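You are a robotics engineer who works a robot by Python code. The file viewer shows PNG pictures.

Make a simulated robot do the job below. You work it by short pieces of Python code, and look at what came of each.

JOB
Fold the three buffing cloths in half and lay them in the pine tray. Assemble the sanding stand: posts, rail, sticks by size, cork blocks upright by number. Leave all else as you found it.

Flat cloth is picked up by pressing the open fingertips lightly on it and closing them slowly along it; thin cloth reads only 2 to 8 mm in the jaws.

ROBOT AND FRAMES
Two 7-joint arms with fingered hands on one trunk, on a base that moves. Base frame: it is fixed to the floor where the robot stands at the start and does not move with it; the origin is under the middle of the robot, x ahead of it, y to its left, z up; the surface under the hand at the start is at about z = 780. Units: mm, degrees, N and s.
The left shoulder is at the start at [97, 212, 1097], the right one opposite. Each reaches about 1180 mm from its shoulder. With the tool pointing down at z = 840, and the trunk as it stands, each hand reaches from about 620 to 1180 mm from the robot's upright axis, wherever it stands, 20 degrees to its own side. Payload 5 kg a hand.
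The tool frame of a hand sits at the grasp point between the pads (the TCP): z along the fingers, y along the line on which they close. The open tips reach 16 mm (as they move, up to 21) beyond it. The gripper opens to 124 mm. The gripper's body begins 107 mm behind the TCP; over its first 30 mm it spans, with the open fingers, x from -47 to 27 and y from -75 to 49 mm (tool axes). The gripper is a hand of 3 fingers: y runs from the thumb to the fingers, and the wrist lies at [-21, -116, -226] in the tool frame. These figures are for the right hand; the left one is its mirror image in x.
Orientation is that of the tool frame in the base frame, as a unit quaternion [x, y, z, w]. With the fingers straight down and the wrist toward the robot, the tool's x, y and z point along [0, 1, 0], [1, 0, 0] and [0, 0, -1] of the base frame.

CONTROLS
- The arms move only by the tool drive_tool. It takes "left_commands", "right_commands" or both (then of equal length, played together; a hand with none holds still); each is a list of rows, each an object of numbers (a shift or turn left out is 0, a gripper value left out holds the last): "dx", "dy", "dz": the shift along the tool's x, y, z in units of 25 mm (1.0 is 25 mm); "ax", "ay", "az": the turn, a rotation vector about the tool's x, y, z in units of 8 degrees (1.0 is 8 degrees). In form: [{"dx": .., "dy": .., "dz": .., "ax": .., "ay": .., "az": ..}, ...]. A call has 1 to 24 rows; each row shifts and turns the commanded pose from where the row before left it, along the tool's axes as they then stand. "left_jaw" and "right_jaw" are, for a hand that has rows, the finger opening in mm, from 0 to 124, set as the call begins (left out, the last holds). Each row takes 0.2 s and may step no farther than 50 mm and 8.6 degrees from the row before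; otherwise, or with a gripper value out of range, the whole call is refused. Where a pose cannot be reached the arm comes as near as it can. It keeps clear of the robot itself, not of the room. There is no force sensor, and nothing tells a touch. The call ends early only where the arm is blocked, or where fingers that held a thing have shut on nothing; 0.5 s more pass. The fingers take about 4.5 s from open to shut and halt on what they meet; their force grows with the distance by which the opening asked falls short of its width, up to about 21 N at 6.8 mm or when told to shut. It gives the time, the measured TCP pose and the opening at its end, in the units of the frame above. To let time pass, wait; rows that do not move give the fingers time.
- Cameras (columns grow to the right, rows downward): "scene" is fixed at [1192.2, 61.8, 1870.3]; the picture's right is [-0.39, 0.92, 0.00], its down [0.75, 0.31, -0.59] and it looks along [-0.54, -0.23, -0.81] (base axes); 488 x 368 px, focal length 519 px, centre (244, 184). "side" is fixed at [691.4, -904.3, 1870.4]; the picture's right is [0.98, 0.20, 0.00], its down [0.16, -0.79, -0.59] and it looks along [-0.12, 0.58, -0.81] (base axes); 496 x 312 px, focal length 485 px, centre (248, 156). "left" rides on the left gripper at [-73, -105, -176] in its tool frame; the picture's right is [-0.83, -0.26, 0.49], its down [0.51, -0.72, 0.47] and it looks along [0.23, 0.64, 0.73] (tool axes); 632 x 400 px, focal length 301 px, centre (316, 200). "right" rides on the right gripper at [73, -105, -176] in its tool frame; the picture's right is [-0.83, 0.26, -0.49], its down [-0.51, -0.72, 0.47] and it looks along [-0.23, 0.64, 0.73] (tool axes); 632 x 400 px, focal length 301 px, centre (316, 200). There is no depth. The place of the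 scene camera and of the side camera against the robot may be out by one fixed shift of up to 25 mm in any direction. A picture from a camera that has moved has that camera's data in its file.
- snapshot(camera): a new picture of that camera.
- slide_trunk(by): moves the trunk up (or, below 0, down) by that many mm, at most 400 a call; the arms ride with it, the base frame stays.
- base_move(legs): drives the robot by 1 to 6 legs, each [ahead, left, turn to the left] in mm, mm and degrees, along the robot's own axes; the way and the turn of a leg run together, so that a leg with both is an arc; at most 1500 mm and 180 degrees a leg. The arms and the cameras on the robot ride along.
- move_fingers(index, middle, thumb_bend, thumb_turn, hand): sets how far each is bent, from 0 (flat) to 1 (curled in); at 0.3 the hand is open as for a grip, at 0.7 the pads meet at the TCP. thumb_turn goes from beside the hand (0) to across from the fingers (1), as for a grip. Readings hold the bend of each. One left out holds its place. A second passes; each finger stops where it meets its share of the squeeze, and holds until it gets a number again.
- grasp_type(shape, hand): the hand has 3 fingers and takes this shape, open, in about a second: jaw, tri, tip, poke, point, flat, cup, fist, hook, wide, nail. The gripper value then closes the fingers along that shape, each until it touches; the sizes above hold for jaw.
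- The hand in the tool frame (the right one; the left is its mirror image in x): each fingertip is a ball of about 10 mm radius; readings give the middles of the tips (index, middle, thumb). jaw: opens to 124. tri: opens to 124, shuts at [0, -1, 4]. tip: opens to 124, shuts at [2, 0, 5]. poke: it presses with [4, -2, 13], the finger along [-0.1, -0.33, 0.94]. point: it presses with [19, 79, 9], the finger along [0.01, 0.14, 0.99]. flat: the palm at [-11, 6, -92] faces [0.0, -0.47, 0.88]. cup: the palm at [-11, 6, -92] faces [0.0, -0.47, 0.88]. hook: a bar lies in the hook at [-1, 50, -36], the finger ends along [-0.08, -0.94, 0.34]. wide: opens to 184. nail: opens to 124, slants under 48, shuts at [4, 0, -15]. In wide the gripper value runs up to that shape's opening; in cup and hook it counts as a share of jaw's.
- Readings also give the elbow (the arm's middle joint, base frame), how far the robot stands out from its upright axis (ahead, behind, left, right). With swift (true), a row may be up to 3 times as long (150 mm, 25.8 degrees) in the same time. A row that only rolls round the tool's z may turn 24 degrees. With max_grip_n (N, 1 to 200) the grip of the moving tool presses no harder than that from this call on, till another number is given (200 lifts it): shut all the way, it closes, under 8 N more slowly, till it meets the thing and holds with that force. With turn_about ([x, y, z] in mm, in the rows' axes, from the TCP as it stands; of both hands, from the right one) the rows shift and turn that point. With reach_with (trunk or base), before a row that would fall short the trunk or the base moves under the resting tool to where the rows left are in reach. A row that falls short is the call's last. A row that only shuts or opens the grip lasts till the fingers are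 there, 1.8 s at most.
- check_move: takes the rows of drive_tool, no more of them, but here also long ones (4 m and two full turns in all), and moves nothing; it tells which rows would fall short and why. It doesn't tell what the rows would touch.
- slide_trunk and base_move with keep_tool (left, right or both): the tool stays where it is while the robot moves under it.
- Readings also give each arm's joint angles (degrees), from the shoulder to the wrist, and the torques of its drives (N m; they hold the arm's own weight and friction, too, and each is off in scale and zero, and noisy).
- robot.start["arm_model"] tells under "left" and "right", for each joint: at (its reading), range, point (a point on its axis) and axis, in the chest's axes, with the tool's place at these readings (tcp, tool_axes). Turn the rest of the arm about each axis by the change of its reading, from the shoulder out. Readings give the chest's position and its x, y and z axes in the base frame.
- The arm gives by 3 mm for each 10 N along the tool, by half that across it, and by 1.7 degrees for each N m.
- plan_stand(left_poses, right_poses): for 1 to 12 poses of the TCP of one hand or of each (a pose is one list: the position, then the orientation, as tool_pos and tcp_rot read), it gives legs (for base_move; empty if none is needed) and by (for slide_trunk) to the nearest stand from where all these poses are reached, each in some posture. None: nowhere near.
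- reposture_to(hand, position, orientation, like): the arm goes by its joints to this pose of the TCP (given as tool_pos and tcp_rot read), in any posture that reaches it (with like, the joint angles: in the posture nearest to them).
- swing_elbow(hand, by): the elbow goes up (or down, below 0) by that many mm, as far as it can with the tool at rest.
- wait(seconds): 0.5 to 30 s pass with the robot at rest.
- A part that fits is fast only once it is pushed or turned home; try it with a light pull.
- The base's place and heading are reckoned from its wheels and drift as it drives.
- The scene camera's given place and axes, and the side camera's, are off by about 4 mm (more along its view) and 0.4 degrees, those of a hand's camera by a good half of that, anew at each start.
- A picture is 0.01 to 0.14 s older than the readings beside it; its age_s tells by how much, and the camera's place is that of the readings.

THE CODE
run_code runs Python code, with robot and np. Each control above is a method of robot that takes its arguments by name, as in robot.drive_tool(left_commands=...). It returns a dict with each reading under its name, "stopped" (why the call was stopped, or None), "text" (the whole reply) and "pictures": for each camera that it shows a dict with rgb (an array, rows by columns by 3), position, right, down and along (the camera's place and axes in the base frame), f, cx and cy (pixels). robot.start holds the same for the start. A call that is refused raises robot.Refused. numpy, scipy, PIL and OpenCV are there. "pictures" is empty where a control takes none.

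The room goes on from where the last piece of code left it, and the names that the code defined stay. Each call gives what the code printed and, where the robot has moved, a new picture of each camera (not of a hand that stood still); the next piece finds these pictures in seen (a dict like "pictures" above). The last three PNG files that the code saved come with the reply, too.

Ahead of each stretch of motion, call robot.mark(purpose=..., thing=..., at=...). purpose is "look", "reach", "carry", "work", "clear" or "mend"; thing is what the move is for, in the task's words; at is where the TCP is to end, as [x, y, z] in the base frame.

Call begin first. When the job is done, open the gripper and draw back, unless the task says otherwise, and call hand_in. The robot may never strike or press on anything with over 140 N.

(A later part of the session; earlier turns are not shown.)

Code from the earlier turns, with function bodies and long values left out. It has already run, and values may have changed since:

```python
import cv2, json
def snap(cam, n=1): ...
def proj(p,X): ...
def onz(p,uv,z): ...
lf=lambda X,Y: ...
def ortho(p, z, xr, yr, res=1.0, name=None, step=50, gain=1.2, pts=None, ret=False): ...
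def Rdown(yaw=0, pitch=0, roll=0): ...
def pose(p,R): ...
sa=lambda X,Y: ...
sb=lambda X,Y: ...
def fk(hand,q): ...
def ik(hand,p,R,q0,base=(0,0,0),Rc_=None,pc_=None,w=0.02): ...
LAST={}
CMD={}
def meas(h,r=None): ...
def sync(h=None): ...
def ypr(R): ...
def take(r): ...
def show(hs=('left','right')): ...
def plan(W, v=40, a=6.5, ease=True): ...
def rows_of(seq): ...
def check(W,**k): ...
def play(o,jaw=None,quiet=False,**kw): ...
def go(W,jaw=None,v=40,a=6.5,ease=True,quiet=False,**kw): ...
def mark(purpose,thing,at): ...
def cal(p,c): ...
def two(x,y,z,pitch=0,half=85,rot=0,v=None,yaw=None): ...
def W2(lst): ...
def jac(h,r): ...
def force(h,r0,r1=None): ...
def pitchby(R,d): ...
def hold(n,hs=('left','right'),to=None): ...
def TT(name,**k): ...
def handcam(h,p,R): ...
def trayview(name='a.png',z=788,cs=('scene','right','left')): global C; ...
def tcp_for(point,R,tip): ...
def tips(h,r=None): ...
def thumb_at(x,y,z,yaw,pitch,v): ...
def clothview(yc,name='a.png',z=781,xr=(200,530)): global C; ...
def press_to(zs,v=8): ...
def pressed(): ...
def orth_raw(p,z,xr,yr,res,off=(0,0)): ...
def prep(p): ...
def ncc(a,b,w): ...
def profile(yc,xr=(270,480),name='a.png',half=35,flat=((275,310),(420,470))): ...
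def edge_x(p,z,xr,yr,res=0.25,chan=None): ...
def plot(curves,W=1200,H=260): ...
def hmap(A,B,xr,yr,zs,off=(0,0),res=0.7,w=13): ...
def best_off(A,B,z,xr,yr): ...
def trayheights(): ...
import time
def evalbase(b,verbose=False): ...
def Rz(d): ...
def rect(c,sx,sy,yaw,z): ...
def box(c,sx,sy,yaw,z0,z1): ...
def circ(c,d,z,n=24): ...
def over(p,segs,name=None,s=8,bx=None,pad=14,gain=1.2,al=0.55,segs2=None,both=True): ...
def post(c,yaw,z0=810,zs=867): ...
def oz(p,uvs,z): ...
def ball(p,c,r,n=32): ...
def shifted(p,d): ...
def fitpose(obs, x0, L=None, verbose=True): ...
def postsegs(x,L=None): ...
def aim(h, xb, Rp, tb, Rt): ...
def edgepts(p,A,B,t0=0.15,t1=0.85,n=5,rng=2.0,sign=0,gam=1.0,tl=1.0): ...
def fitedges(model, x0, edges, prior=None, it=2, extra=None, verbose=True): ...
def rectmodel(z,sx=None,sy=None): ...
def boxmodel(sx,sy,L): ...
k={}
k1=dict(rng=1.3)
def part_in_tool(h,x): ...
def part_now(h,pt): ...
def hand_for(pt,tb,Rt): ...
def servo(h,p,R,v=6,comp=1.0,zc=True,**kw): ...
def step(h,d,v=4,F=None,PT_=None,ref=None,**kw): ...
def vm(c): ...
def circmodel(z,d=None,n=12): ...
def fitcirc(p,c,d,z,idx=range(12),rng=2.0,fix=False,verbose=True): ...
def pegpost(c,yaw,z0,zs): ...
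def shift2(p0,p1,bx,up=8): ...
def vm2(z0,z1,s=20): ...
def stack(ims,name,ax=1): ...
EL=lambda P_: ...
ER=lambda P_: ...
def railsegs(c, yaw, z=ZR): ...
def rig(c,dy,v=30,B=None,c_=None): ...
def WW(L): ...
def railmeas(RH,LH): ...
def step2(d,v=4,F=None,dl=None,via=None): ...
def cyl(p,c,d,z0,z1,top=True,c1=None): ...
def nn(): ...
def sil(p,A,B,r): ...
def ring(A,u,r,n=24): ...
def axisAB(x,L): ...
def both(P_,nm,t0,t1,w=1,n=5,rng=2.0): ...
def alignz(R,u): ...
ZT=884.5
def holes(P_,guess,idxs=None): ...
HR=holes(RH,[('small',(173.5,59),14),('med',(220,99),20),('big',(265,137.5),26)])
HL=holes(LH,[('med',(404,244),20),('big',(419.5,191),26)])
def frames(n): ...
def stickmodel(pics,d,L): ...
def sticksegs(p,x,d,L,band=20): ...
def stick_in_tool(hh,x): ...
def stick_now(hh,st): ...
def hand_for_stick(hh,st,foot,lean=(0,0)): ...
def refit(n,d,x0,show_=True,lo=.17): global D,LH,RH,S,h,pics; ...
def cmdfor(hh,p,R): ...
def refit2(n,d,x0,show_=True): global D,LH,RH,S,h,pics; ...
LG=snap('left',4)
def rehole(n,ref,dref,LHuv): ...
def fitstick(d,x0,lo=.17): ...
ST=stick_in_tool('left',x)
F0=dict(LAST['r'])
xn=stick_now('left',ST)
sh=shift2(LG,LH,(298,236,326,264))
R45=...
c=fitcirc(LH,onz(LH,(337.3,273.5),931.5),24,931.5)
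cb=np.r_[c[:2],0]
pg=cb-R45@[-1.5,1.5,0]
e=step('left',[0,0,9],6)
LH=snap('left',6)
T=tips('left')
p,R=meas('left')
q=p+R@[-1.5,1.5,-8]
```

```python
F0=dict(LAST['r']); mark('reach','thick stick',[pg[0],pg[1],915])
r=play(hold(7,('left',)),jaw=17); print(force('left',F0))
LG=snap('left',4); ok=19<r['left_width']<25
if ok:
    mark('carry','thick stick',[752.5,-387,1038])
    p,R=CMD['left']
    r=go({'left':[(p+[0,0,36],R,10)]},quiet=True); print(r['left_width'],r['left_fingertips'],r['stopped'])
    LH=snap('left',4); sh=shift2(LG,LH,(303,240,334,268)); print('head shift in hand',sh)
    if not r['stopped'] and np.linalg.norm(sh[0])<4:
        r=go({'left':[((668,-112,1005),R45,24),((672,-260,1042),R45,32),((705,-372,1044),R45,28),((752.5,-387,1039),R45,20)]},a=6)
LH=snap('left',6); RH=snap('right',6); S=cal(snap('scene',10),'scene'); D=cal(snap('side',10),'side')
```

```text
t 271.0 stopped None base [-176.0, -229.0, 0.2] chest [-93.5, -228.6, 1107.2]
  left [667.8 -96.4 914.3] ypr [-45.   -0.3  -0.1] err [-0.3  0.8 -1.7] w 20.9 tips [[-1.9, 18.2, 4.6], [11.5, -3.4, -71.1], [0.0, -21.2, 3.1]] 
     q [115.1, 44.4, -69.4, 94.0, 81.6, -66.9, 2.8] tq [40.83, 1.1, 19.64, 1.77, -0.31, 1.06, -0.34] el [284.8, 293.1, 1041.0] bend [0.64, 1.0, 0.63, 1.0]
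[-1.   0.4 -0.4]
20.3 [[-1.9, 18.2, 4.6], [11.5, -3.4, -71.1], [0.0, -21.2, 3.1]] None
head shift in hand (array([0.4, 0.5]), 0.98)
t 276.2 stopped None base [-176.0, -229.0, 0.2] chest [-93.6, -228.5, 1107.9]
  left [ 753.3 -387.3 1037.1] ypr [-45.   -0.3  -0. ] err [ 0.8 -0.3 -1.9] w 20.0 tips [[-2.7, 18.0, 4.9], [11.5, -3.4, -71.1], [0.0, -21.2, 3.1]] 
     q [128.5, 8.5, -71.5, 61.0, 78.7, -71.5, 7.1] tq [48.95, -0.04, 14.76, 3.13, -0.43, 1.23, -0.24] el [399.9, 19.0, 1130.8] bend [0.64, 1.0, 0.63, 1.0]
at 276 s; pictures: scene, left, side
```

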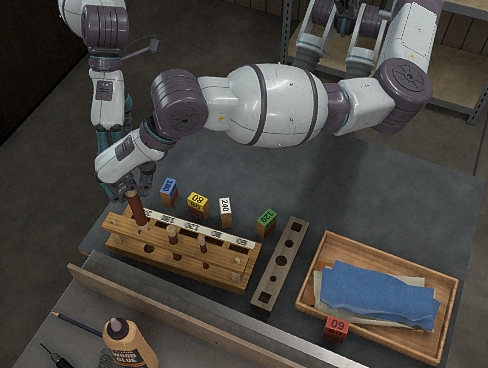

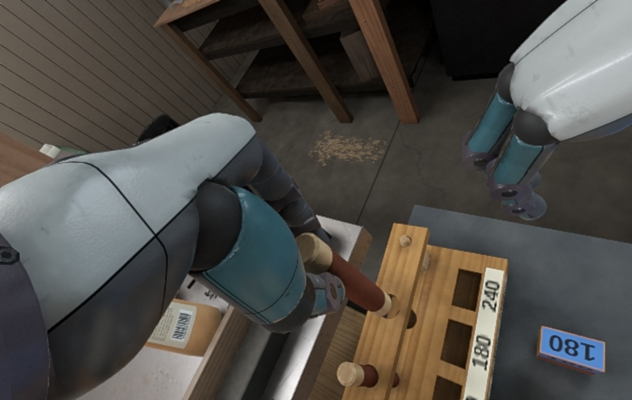

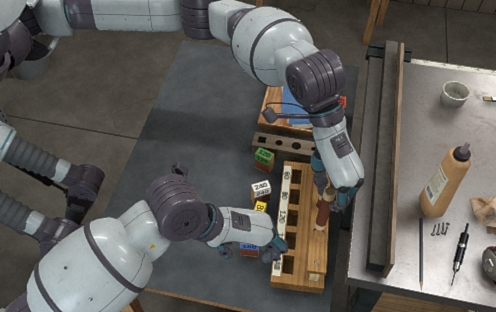

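```python
c=fitcirc(RH,HR['big'],26,ZT,rng=1.6); print('R moved',c[:2]-HR['big'][:2],c[2]); 
if np.linalg.norm(c[:2]-HR['big'][:2])<2: HR['big']=c
c=fitcirc(LH,HL['big'],26,ZT,rng=2.0,idx=[5,6,7,8,9],fix=True); print('L arc',c-HL['big'][:2])
h,pics=frames('big'); p,R=meas('left')
x=fitstick(24,np.r_[p+R@[-1.5,1,130],0,0])
```

```text
R moved [-0.1 -0.1] 25.84789566715298
L arc [-1.1  0.3]
[750.15, -386.81, 908.05, 1.72, -0.75] | L0:5 -0.34/0.13 L1:5 0.25/0.20 R0:5 -0.13/0.16 R1:5 0.36/0.18 S0:5 -0.36/0.70 S1:5 0.42/0.57 D0:5 0.32/0.51 D1:3 0.84/0.62 Rb:2 -0.05/0.02 Lb:2 0.20/0.03 Db:2 -0.33/0.01 Sb:2 -0.12/0.04
foot - hole [-1.3  2.7 23.5]
at 276 s; pictures: none, as the robot has not moved
```

```python
HL['big']=np.r_[c,0]; h,pics=frames('big')
x=fitstick(24,x); time.sleep(0.0)
_=over(LH,circ(h,26,ZT)+sticksegs(LH,x,24,150),nn(),s=8,bx=(350,270,420,335))
```

```text
[750.54, -386.39, 907.84, 0.38, -1.0] | L0:5 -0.18/0.03 L1:5 0.24/0.07 R0:5 -0.30/0.14 R1:5 0.21/0.20 S0:5 -0.27/0.64 S1:4 0.17/0.22 D0:4 -0.05/0.10 D1:5 0.89/0.53 Rb:2 0.20/0.01 Lb:2 -0.14/0.03 Db:2 -0.26/0.09 Sb:2 -0.45/0.12
foot - hole [ 0.2  2.8 23.3]
at 276 s; pictures: p027.png
```

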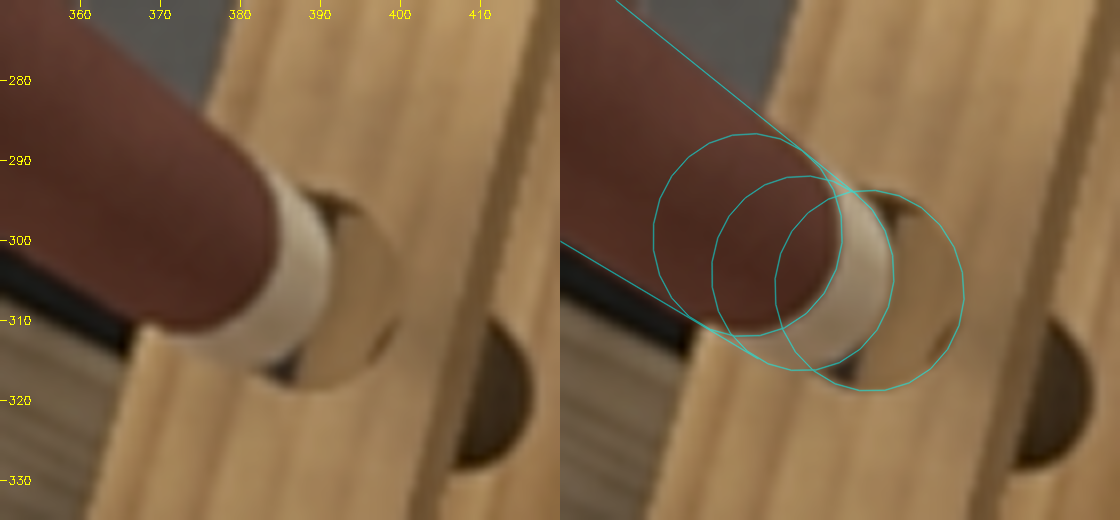

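```python
x[3]=0.7; x[0]-=0.3
ST=stick_in_tool('left',x); F0=dict(LAST['r'])
p,R=cmdfor('left',*hand_for_stick('left',ST,h+[0,0,3]))
mark('carry','thick stick',p)
r=go({'left':[(p,R,9)]})
x=refit('big',24,stick_now('left',ST),show_=False)
im=[over(pics[c],sticksegs(pics[c],x,24,150),s=s_,both=False,gain=1.4,pad=10,segs2=circ(h,26,ZT),al=.4) for c,s_ in (('L',6),('R',5),('S',8),('D',8))]
stack(im,nn())
```

```text
t 277.5 stopped None base [-176.0, -229.0, 0.2] chest [-93.5, -228.4, 1107.5]
  left [ 751.4 -386.8 1017.2] ypr [-45.    1.1  -0.3] err [ 0.4  0.8 -1.5] w 18.0 tips [[-2.0, 18.2, 5.4], [11.5, -3.4, -71.1], [-1.1, -21.2, 4.3]] 
     q [127.1, 10.1, -72.5, 64.1, 78.1, -68.8, 8.7] tq [48.91, -0.46, 15.81, 1.53, -0.12, 1.42, -0.22] el [399.0, 33.0, 1117.9] bend [0.63, 1.0, 0.63, 1.0]
[749.31, -388.95, 886.95, 0.05, 0.21] | L0:5 -0.10/0.34 L1:5 0.13/0.10 R0:5 -0.21/0.17 R1:5 0.09/0.21 S0:5 -0.20/0.63 S1:5 0.30/0.37 D0:5 0.07/0.16 D1:4 0.32/0.75 Rb:2 0.16/0.04 Lb:2 -0.25/0.01
foot - hole [-1.   0.3  2.5] predicted [-0.3  0.7  3.4] [-0.   0.2]
at 277 s; pictures: scene, left, side, p028.png
```

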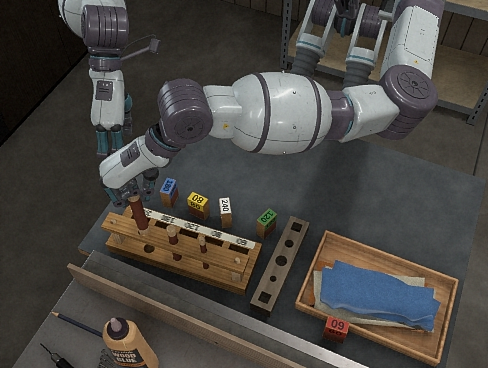

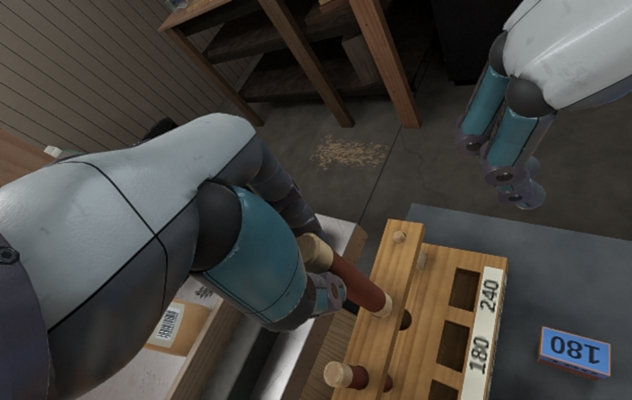

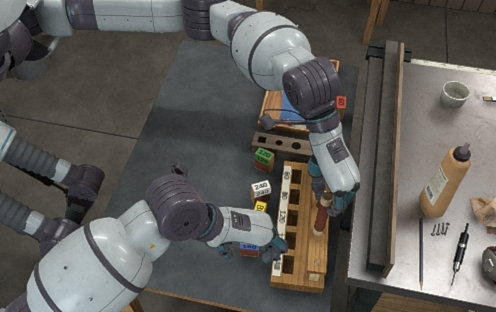

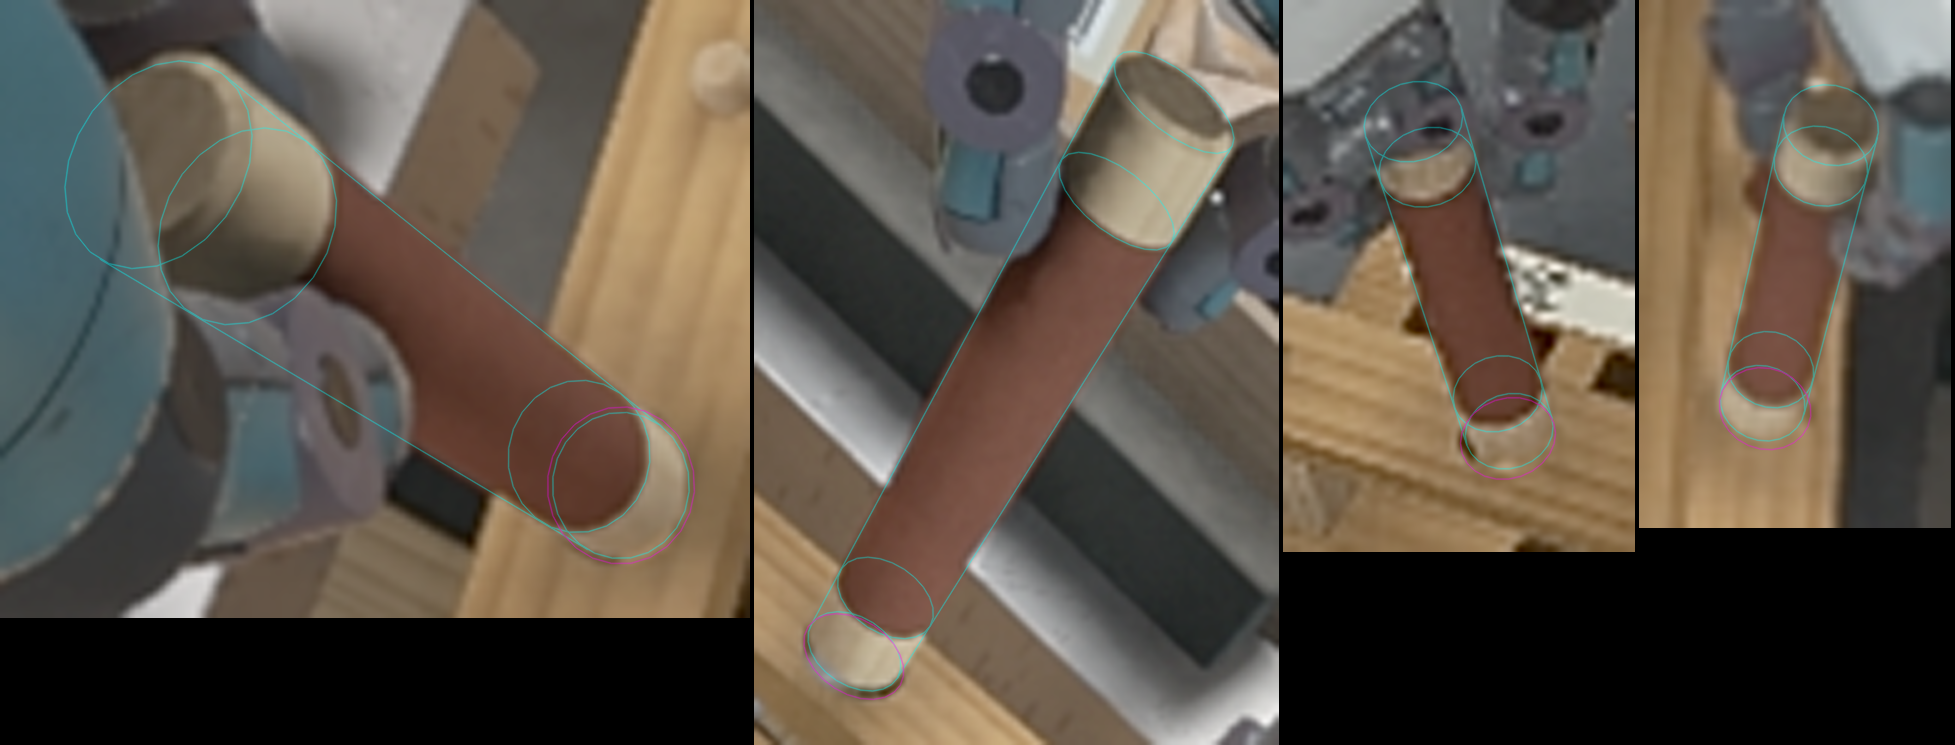

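```python
ST=stick_in_tool('left',x); p,R=CMD['left']; LG=LH
mark('carry','thick stick',p+[0.8,-0.4,-70])
r=go({'left':[(p+[0.8,-0.4,-1.5],R,3),(p+[0.8,-0.4,-10],R,4)]},quiet=True); e=meas('left')[0]-CMD['left'][0]; xn=stick_now('left',ST); print(e,xn[:3]-h,xn[3:],force('left',F0))
LH=snap('left',4); sh=shift2(LG,LH,(303,240,334,268)); print(sh)
if e[2]<0 and np.linalg.norm(sh[0])<2:
    e=step('left',[0,0,-60],13,F0)
refit2('big',24,stick_now('left',ST))
```

```text
[ 0.9  0.1 -1.4] [ 0.4 -1.1 -7.4] [0.  0.3] [ 0.   0.2 -0.6]
(array([-0.1,  0.1]), 0.98)
t 280.9 cmd z 948.7 pos [ 752.2 -388.1  946.8] err [ 0.4 -0.1 -1.9] F [ 0.2  0.3 -0.8] w 18.0 [[-2.3, 17.9, 5.9], [12.2, -3.2, -65.5], [0.1, -21.9, 3.8]] 
predicted foot - base hole [-1.  -0.7  6.1] [0.2 0.3]
at 281 s; pictures: scene, left, side, p029.png
```

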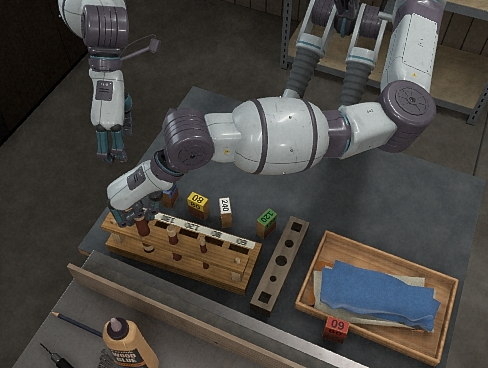

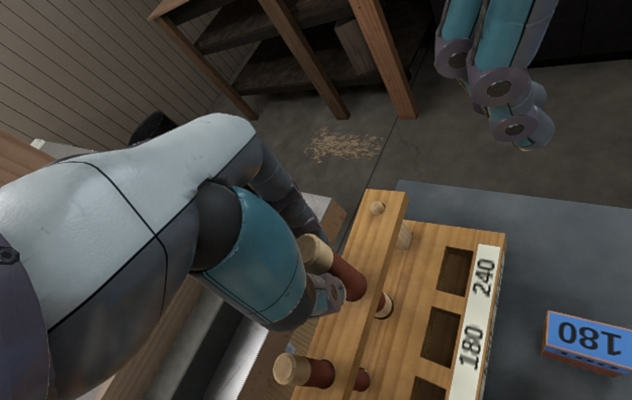

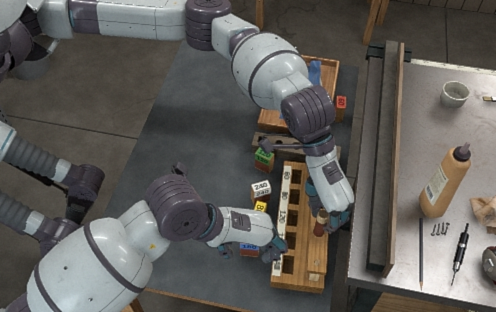

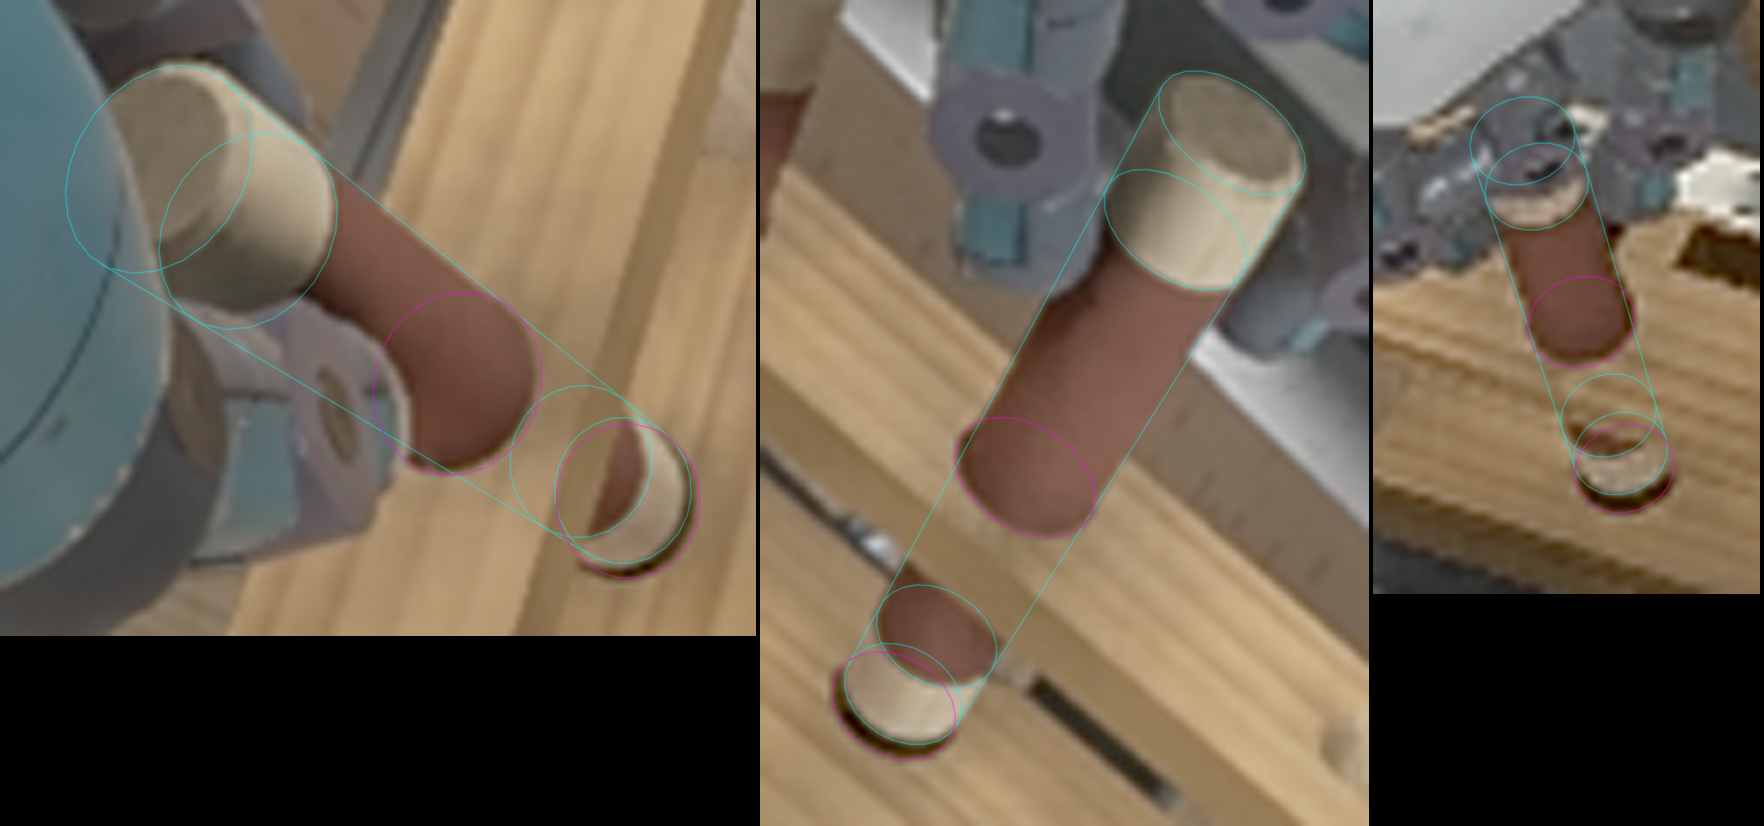

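```python
mark('carry','thick stick',meas('left')[0]+[0,0,-28])
p,R=CMD['left']
r=go({'left':[(p+[0.4,0.7,-4],R,4),(p+[0.4,0.7,-31.5],R,6)]}); xn=stick_now('left',ST); print(xn,force('left',F0))
LH=snap('left',4); sh=shift2(LG,LH,(303,240,334,268)); print(sh)
refit2('big',24,xn)
```

```text
t 283.0 stopped None base [-176.0, -229.0, 0.2] chest [-93.7, -228.6, 1106.8]
  left [ 752.5 -387.4  915.4] ypr [-44.8   1.1  -0.4] err [ 0.3 -0.1 -1.8] w 17.4 tips [[-1.9, 18.4, 4.4], [12.1, -4.6, -67.0], [0.1, -21.9, 3.8]] 
     q [120.5, 11.5, -74.8, 66.8, 73.7, -63.2, 9.9] tq [48.58, -1.43, 14.86, 3.41, -0.34, 1.0, -0.28] el [398.1, 44.0, 1061.1] bend [0.63, 0.98, 0.64, 1.0]
[ 750.2 -389.7  785.2    0.2    0.3] [1.1 0.  0.2]
(array([-3. , -0.4]), 0.97)
predicted foot - base hole [ -0.7  -0.  -25.3] [0.2 0.3]
at 283 s; pictures: scene, left, side, p030.png
```

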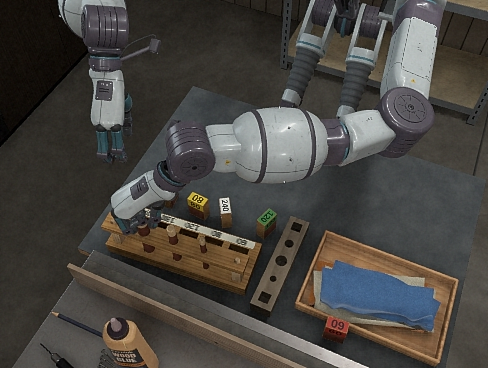

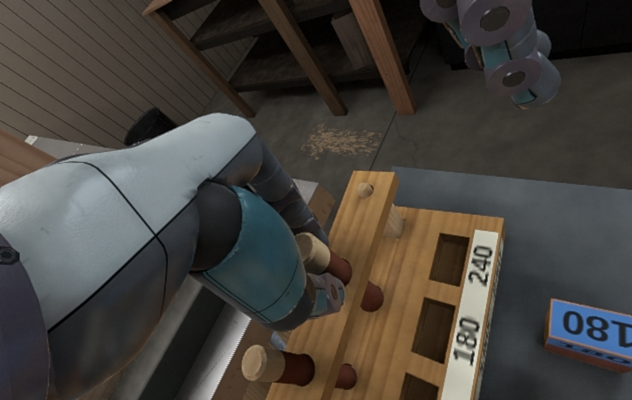

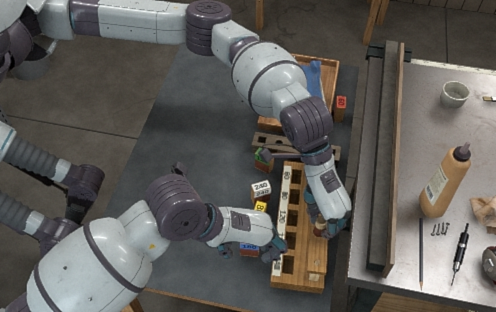

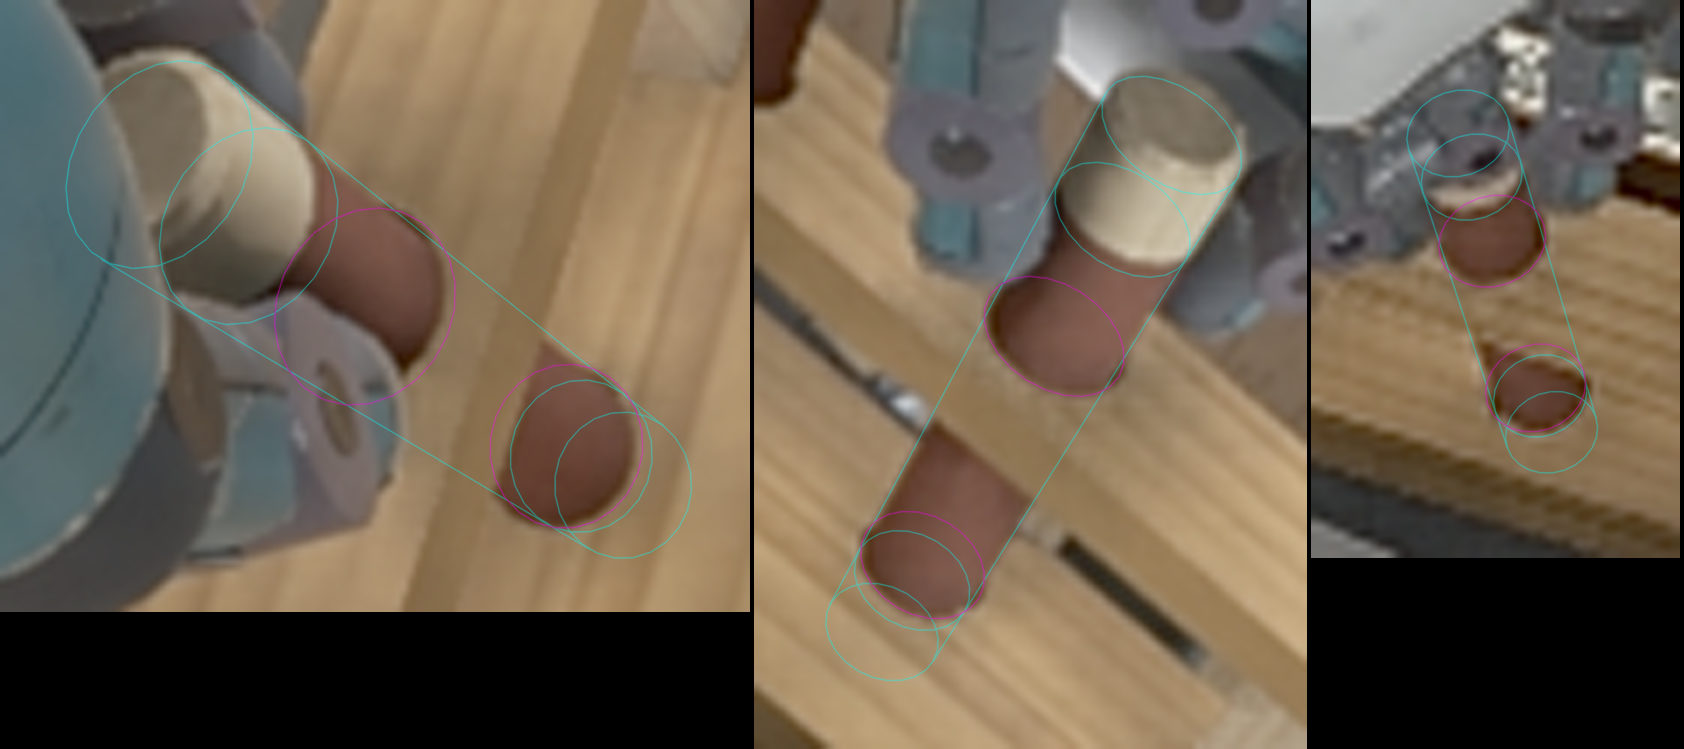

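```python
LH=snap('left',8); RH=snap('right',8)
def toolplane(P_,hh,xp,yr=(-110,110),zr=(-120,30),res=0.25,gain=1.6):
    p,R=meas(hh); ys=np.arange(yr[0],yr[1],res); zs=np.arange(zr[0],zr[1],res); Y,Z=np.meshgrid(ys,zs)
    Pw=p+np.stack([np.full_like(Y,xp),Y,Z],-1)@R.T; uv=proj(P_,Pw)-0.5
    im=cv2.remap(P_['rgb'],uv[...,0].astype(np.float32),uv[...,1].astype(np.float32),cv2.INTER_CUBIC); im=np.clip(255*(im/255.)**(1/gain),0,255).astype(np.uint8); ov=im.copy()
    for y in range(-100,101,20): cv2.line(ov,(int((y-yr[0])/res),0),(int((y-yr[0])/res),im.shape[0]),(255,255,255),1)
    for z in range(-120,30,20): cv2.line(ov,(0,int((z-zr[0])/res)),(im.shape[1],int((z-zr[0])/res)),(255,255,255),1)
    im=cv2.addWeighted(im,.8,ov,.2,0)
    for y in range(-100,101,20): cv2.putText(im,str(y),(int((y-yr[0])/res)+2,12),0,.4,(255,255,0),1)
    for z in range(-100,30,20): cv2.putText(im,str(z),(2,int((z-zr[0])/res)-2),0,.4,(255,255,0),1)
    for t in LAST['r'][hh+'_fingertips']: cv2.drawMarker(im,(int((t[1]-yr[0])/res),int((t[2]-zr[0])/res)),(0,255,255),cv2.MARKER_CROSS,11,1)
    v=R.T@(P_['position']-p); print(hh,'viewed from',v.round(0))
    return im
Rt_=shifted(RH,np.r_[HL['big'][:2]-HR['big'][:2],0])
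stack([toolplane(Rt_,'left',-2),toolplane(shifted(LH,np.r_[HR['big'][:2]-HL['big'][:2],0]),'right',9)],nn())
```

```text
left viewed from [-245. -130. -236.]
right viewed from [ 137.   58. -117.]
at 283 s; pictures: p031.png
```

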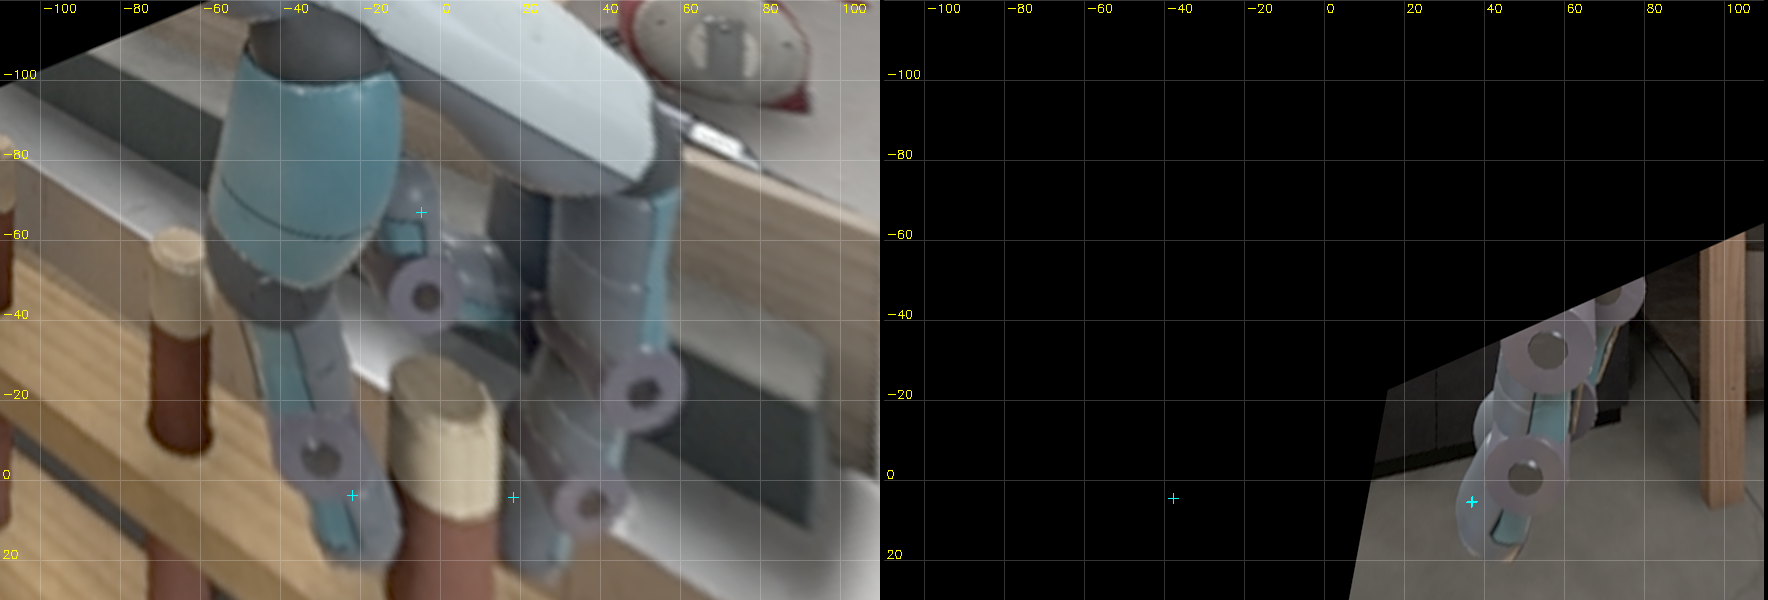

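```python
def blkmodel(z0,z1,sx=24,sy=44):
    def m(x):
        sg=box(x[:2],sx if len(x)<4 else x[3],sy if len(x)<5 else x[4],x[2],z0,z1); return dict(zip(['b-y','b+x','b+y','b-x','t-y','t+x','t+y','t-x','v--','v+-','v++','v-+'],sg))
    return m
S=cal(snap('scene',10),'scene'); D=cal(snap('side',10),'side')
tops=lambda P_,rng=1.8:[(P_,e,dict(rng=rng),1) for e in ('t-x','t+x','t-y','t+y')]
x60=fitedges(blkmodel(779.5,842.5),[777,66,-2],tops(D),it=3); x60s=fitedges(blkmodel(779.5,842.5),[777,66,-2],tops(S),it=3)
stack([over(D,box(x60,24,44,x60[2],779.5,842.5),s=12,pad=8,both=False),over(S,box(x60s,24,44,x60s[2],779.5,842.5),s=12,pad=8,both=False)],nn())
p,R=CMD['left']; R60=Rdown(-91.5)
W={'left':[(p+[0,0,62],R,20),((745,-200,990),Rdown(-62),40),((762,-20,965),Rdown(-84),40),((773,63,905),R60,30)]}
r=check({'left':W['left']+[((773,63,835),R60,30)]})
```

```text
[778.54, 64.35, 5.99] | t-x:5 0.47/0.07 t+x:5 0.56/0.23 t-y:5 0.33/0.08 t+y:5 0.40/0.19
[779.61, 66.34, 4.47] | t-x:5 -0.23/0.85 t+x:5 0.00/0.12 t-y:5 0.25/0.06 t+y:5 0.34/0.27
22 rows: every row is in reach
left fingertips at the last pose, as now bent (base frame): [[770.0, 45.0, 829.0], [785.0, 67.0, 901.0], [773.0, 85.0, 830.0]]
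at 283 s; pictures: scene, side, p032.png
```

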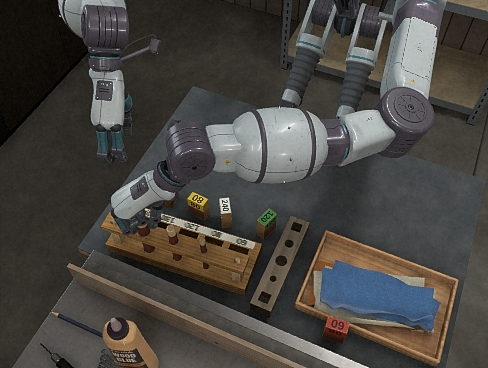

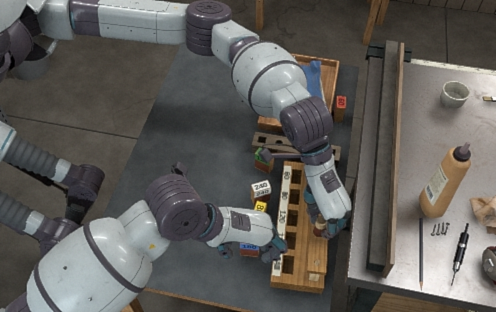

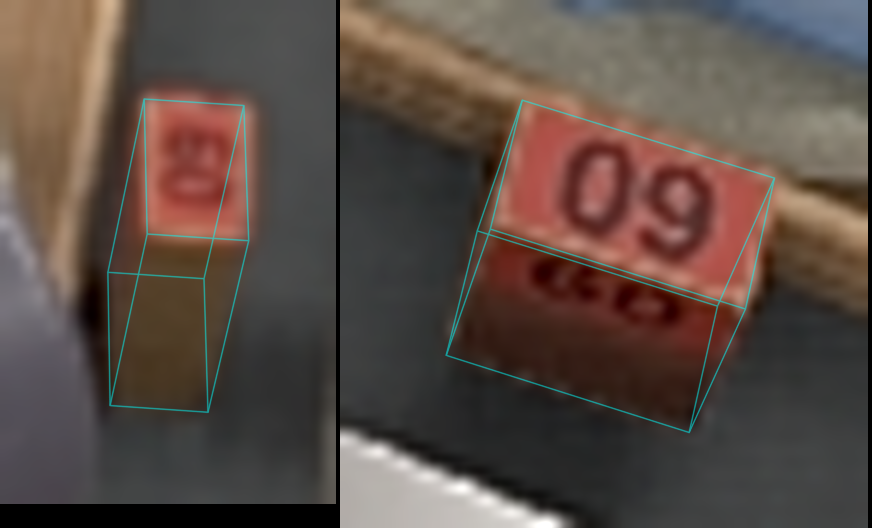

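```python
mark('clear','thick stick',[752,-387,978])
p,R=CMD['left']
r=play(hold(3,('left',),to={'left':(p+[0,0,1.5],R)}),jaw=62,quiet=True)
R60=Rdown(-85); mark('reach','block 60',[773,62,900])
r=go({'left':[(p+[0,0,62],R,20),((745,-200,990),Rdown(-60),42),((762,-20,965),Rdown(-80),42),((773,62,900),R60,30)]})
LH=snap('left',6)
_=over(LH,box((772,61),24,44,5,779.5,842.5),nn(),s=7,pad=14,gain=1.4)
```

```text
t 288.4 stopped None base [-176.0, -229.0, 0.2] chest [-93.6, -228.7, 1107.9]
  left [772.9  62.6 898.7] ypr [-84.8  -0.   -0.2] err [-0.1  0.6 -1.3] w 59.2 tips [[-0.1, 41.2, 5.2], [13.1, -5.8, -57.4], [-0.2, -40.8, 4.1]] 
     q [117.7, 31.0, -61.1, 42.1, 102.8, -91.7, -73.5] tq [48.08, 1.0, 10.48, 7.21, 0.7, -0.04, -0.38] el [348.0, 201.9, 1054.0] bend [0.49, 0.93, 0.51, 1.0]
at 288 s; pictures: scene, left, side, p033.png
```

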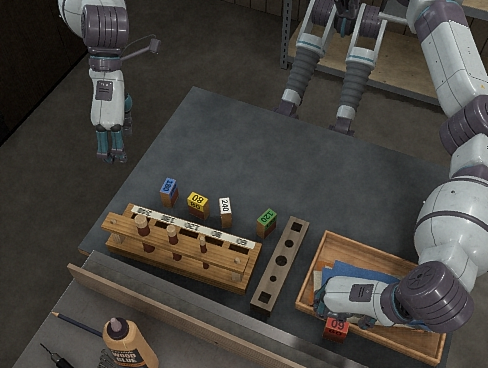

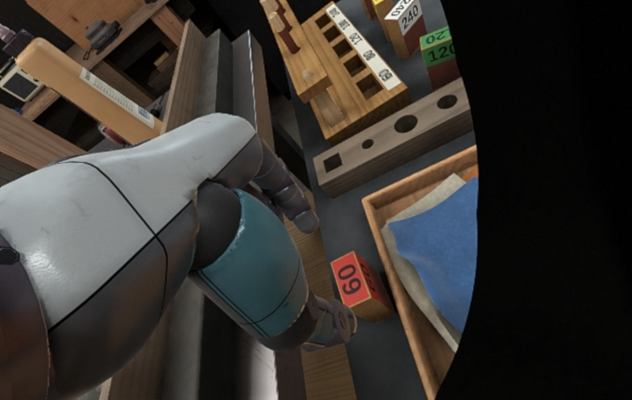

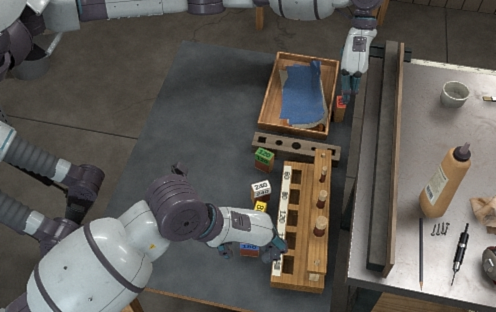

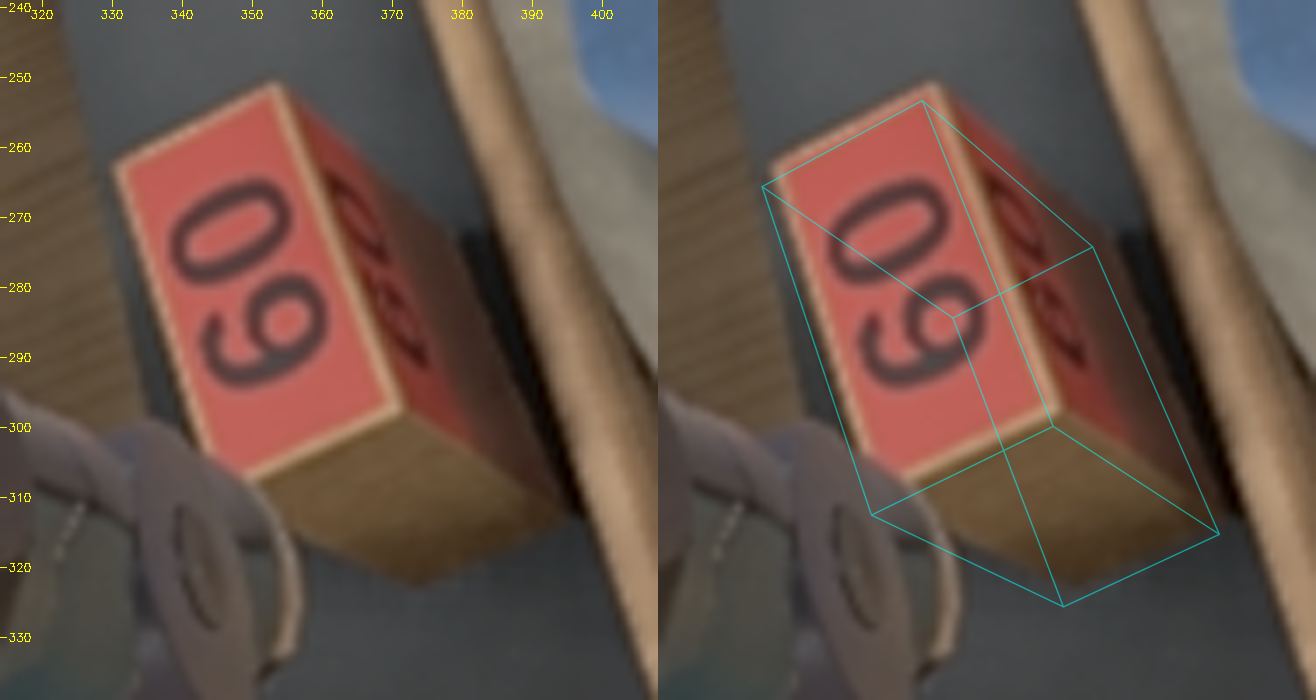

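```python
P=oz(LH,[(353.7,250.5),(330,262.3),(372,298.2)],842.5); print(np.linalg.norm(P[0]-P[1]),np.linalg.norm(P[0]-P[2]),(P[1]+P[2])/2,np.degrees(np.arctan2(*(P[2]-P[0])[[1,0]]))-90)
Q=oz(LH,[(395.5,313),(373.3,323)],779.5)
def blk2(x):
    sg=box(x[:2],x[3],x[4],x[2],779.5,x[5]); return dict(zip(['b-y','b+x','b+y','b-x','t-y','t+x','t+y','t-x','v--','v+-','v++','v-+'],sg))
c=(P[1]+P[2])/2
xb=fitedges(blk2,[c[0],c[1],4,24,44,842.5],[(LH,'t-y',k1,1),(LH,'t+x',dict(t0=.1,t1=.75,rng=1.3),1),(LH,'t-x',k1,1),(LH,'t+y',dict(t0=.35,t1=.9,rng=1.3),1),(LH,'b+y',k,1),(LH,'v++',dict(t0=.1,t1=.55),1),(LH,'v--',dict(t0=.1,t1=.9),1)],it=3)
_=over(LH,box(xb,xb[3],xb[4],xb[2],779.5,xb[5]),nn(),s=7,pad=14,gain=1.4)
```

```text
[[759.5, 36.2], [784.0, 37.5], [756.5, 81.0]] mean [766.7  51.6]
24.581513395472797 44.921811446040515 [770.3  59.3 842.5] 3.8112958261795313
[[756.2, 80.3], [779.9, 82.1]] mean [768.1  81.2]
[770.15, 59.27, 4.49, 24.4, 44.54, 842.7] | t-y:5 0.09/0.10 t+x:5 0.18/0.19 t-x:5 0.19/0.16 t+y:5 0.12/0.07 b+y:5 0.00/0.11 v++:5 0.25/0.20 v--:5 -0.44/0.55
at 288 s; pictures: p034.png
```

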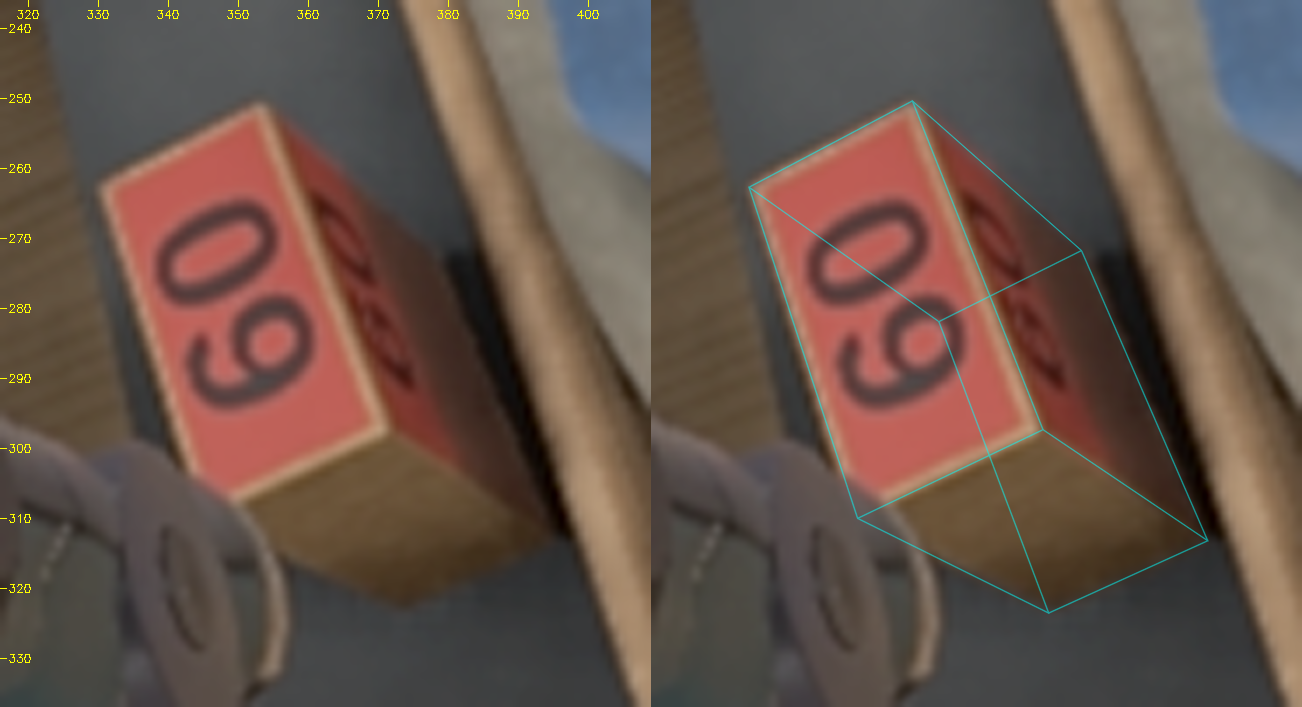

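```python
BL=(24.3,44.4,63)
def approach_block(xb,zt,name):
    Rb=Rdown(xb[2]-90); pg=np.r_[xb[:2],zt]-Rb@[-0.8,1.0,0]
    mark('reach',name,pg); p,R=cmdfor('left',pg,Rb)
    r=go({'left':[(p+[0,0,28],R,15),(p,R,13)]})
    L_=snap('left',6); T=tips('left'); pm,Rm=meas('left'); print('block in tool',Rm.T@(np.r_[xb[:2],842.5]-pm))
    _=over(L_,box(xb,BL[0],BL[1],xb[2],779.5,842.5),nn(),s=7,pad=22,gain=1.4,segs2=ball(L_,T[0],10)+ball(L_,T[2],11),al=.45)
    return L_
LH=approach_block(xb,836,'block 60')
```

```text
t 290.0 stopped None base [-176.0, -229.0, 0.2] chest [-93.6, -228.5, 1107.4]
  left [771.3  60.2 836.1] ypr [-85.4  -0.2   0.4] err [ 0.3  0.5 -1.2] w 59.2 tips [[-0.1, 41.2, 5.2], [13.1, -5.8, -57.4], [-0.2, -40.8, 4.1]] 
     q [113.6, 31.5, -62.0, 43.5, 102.8, -87.8, -75.9] tq [46.9, 2.8, 11.2, 5.17, 0.73, 0.02, -0.3] el [341.8, 206.1, 1023.1] bend [0.49, 0.93, 0.51, 1.0]
block in tool [-1.2  0.8 -6.4]
at 290 s; pictures: scene, left, side, p035.png
```

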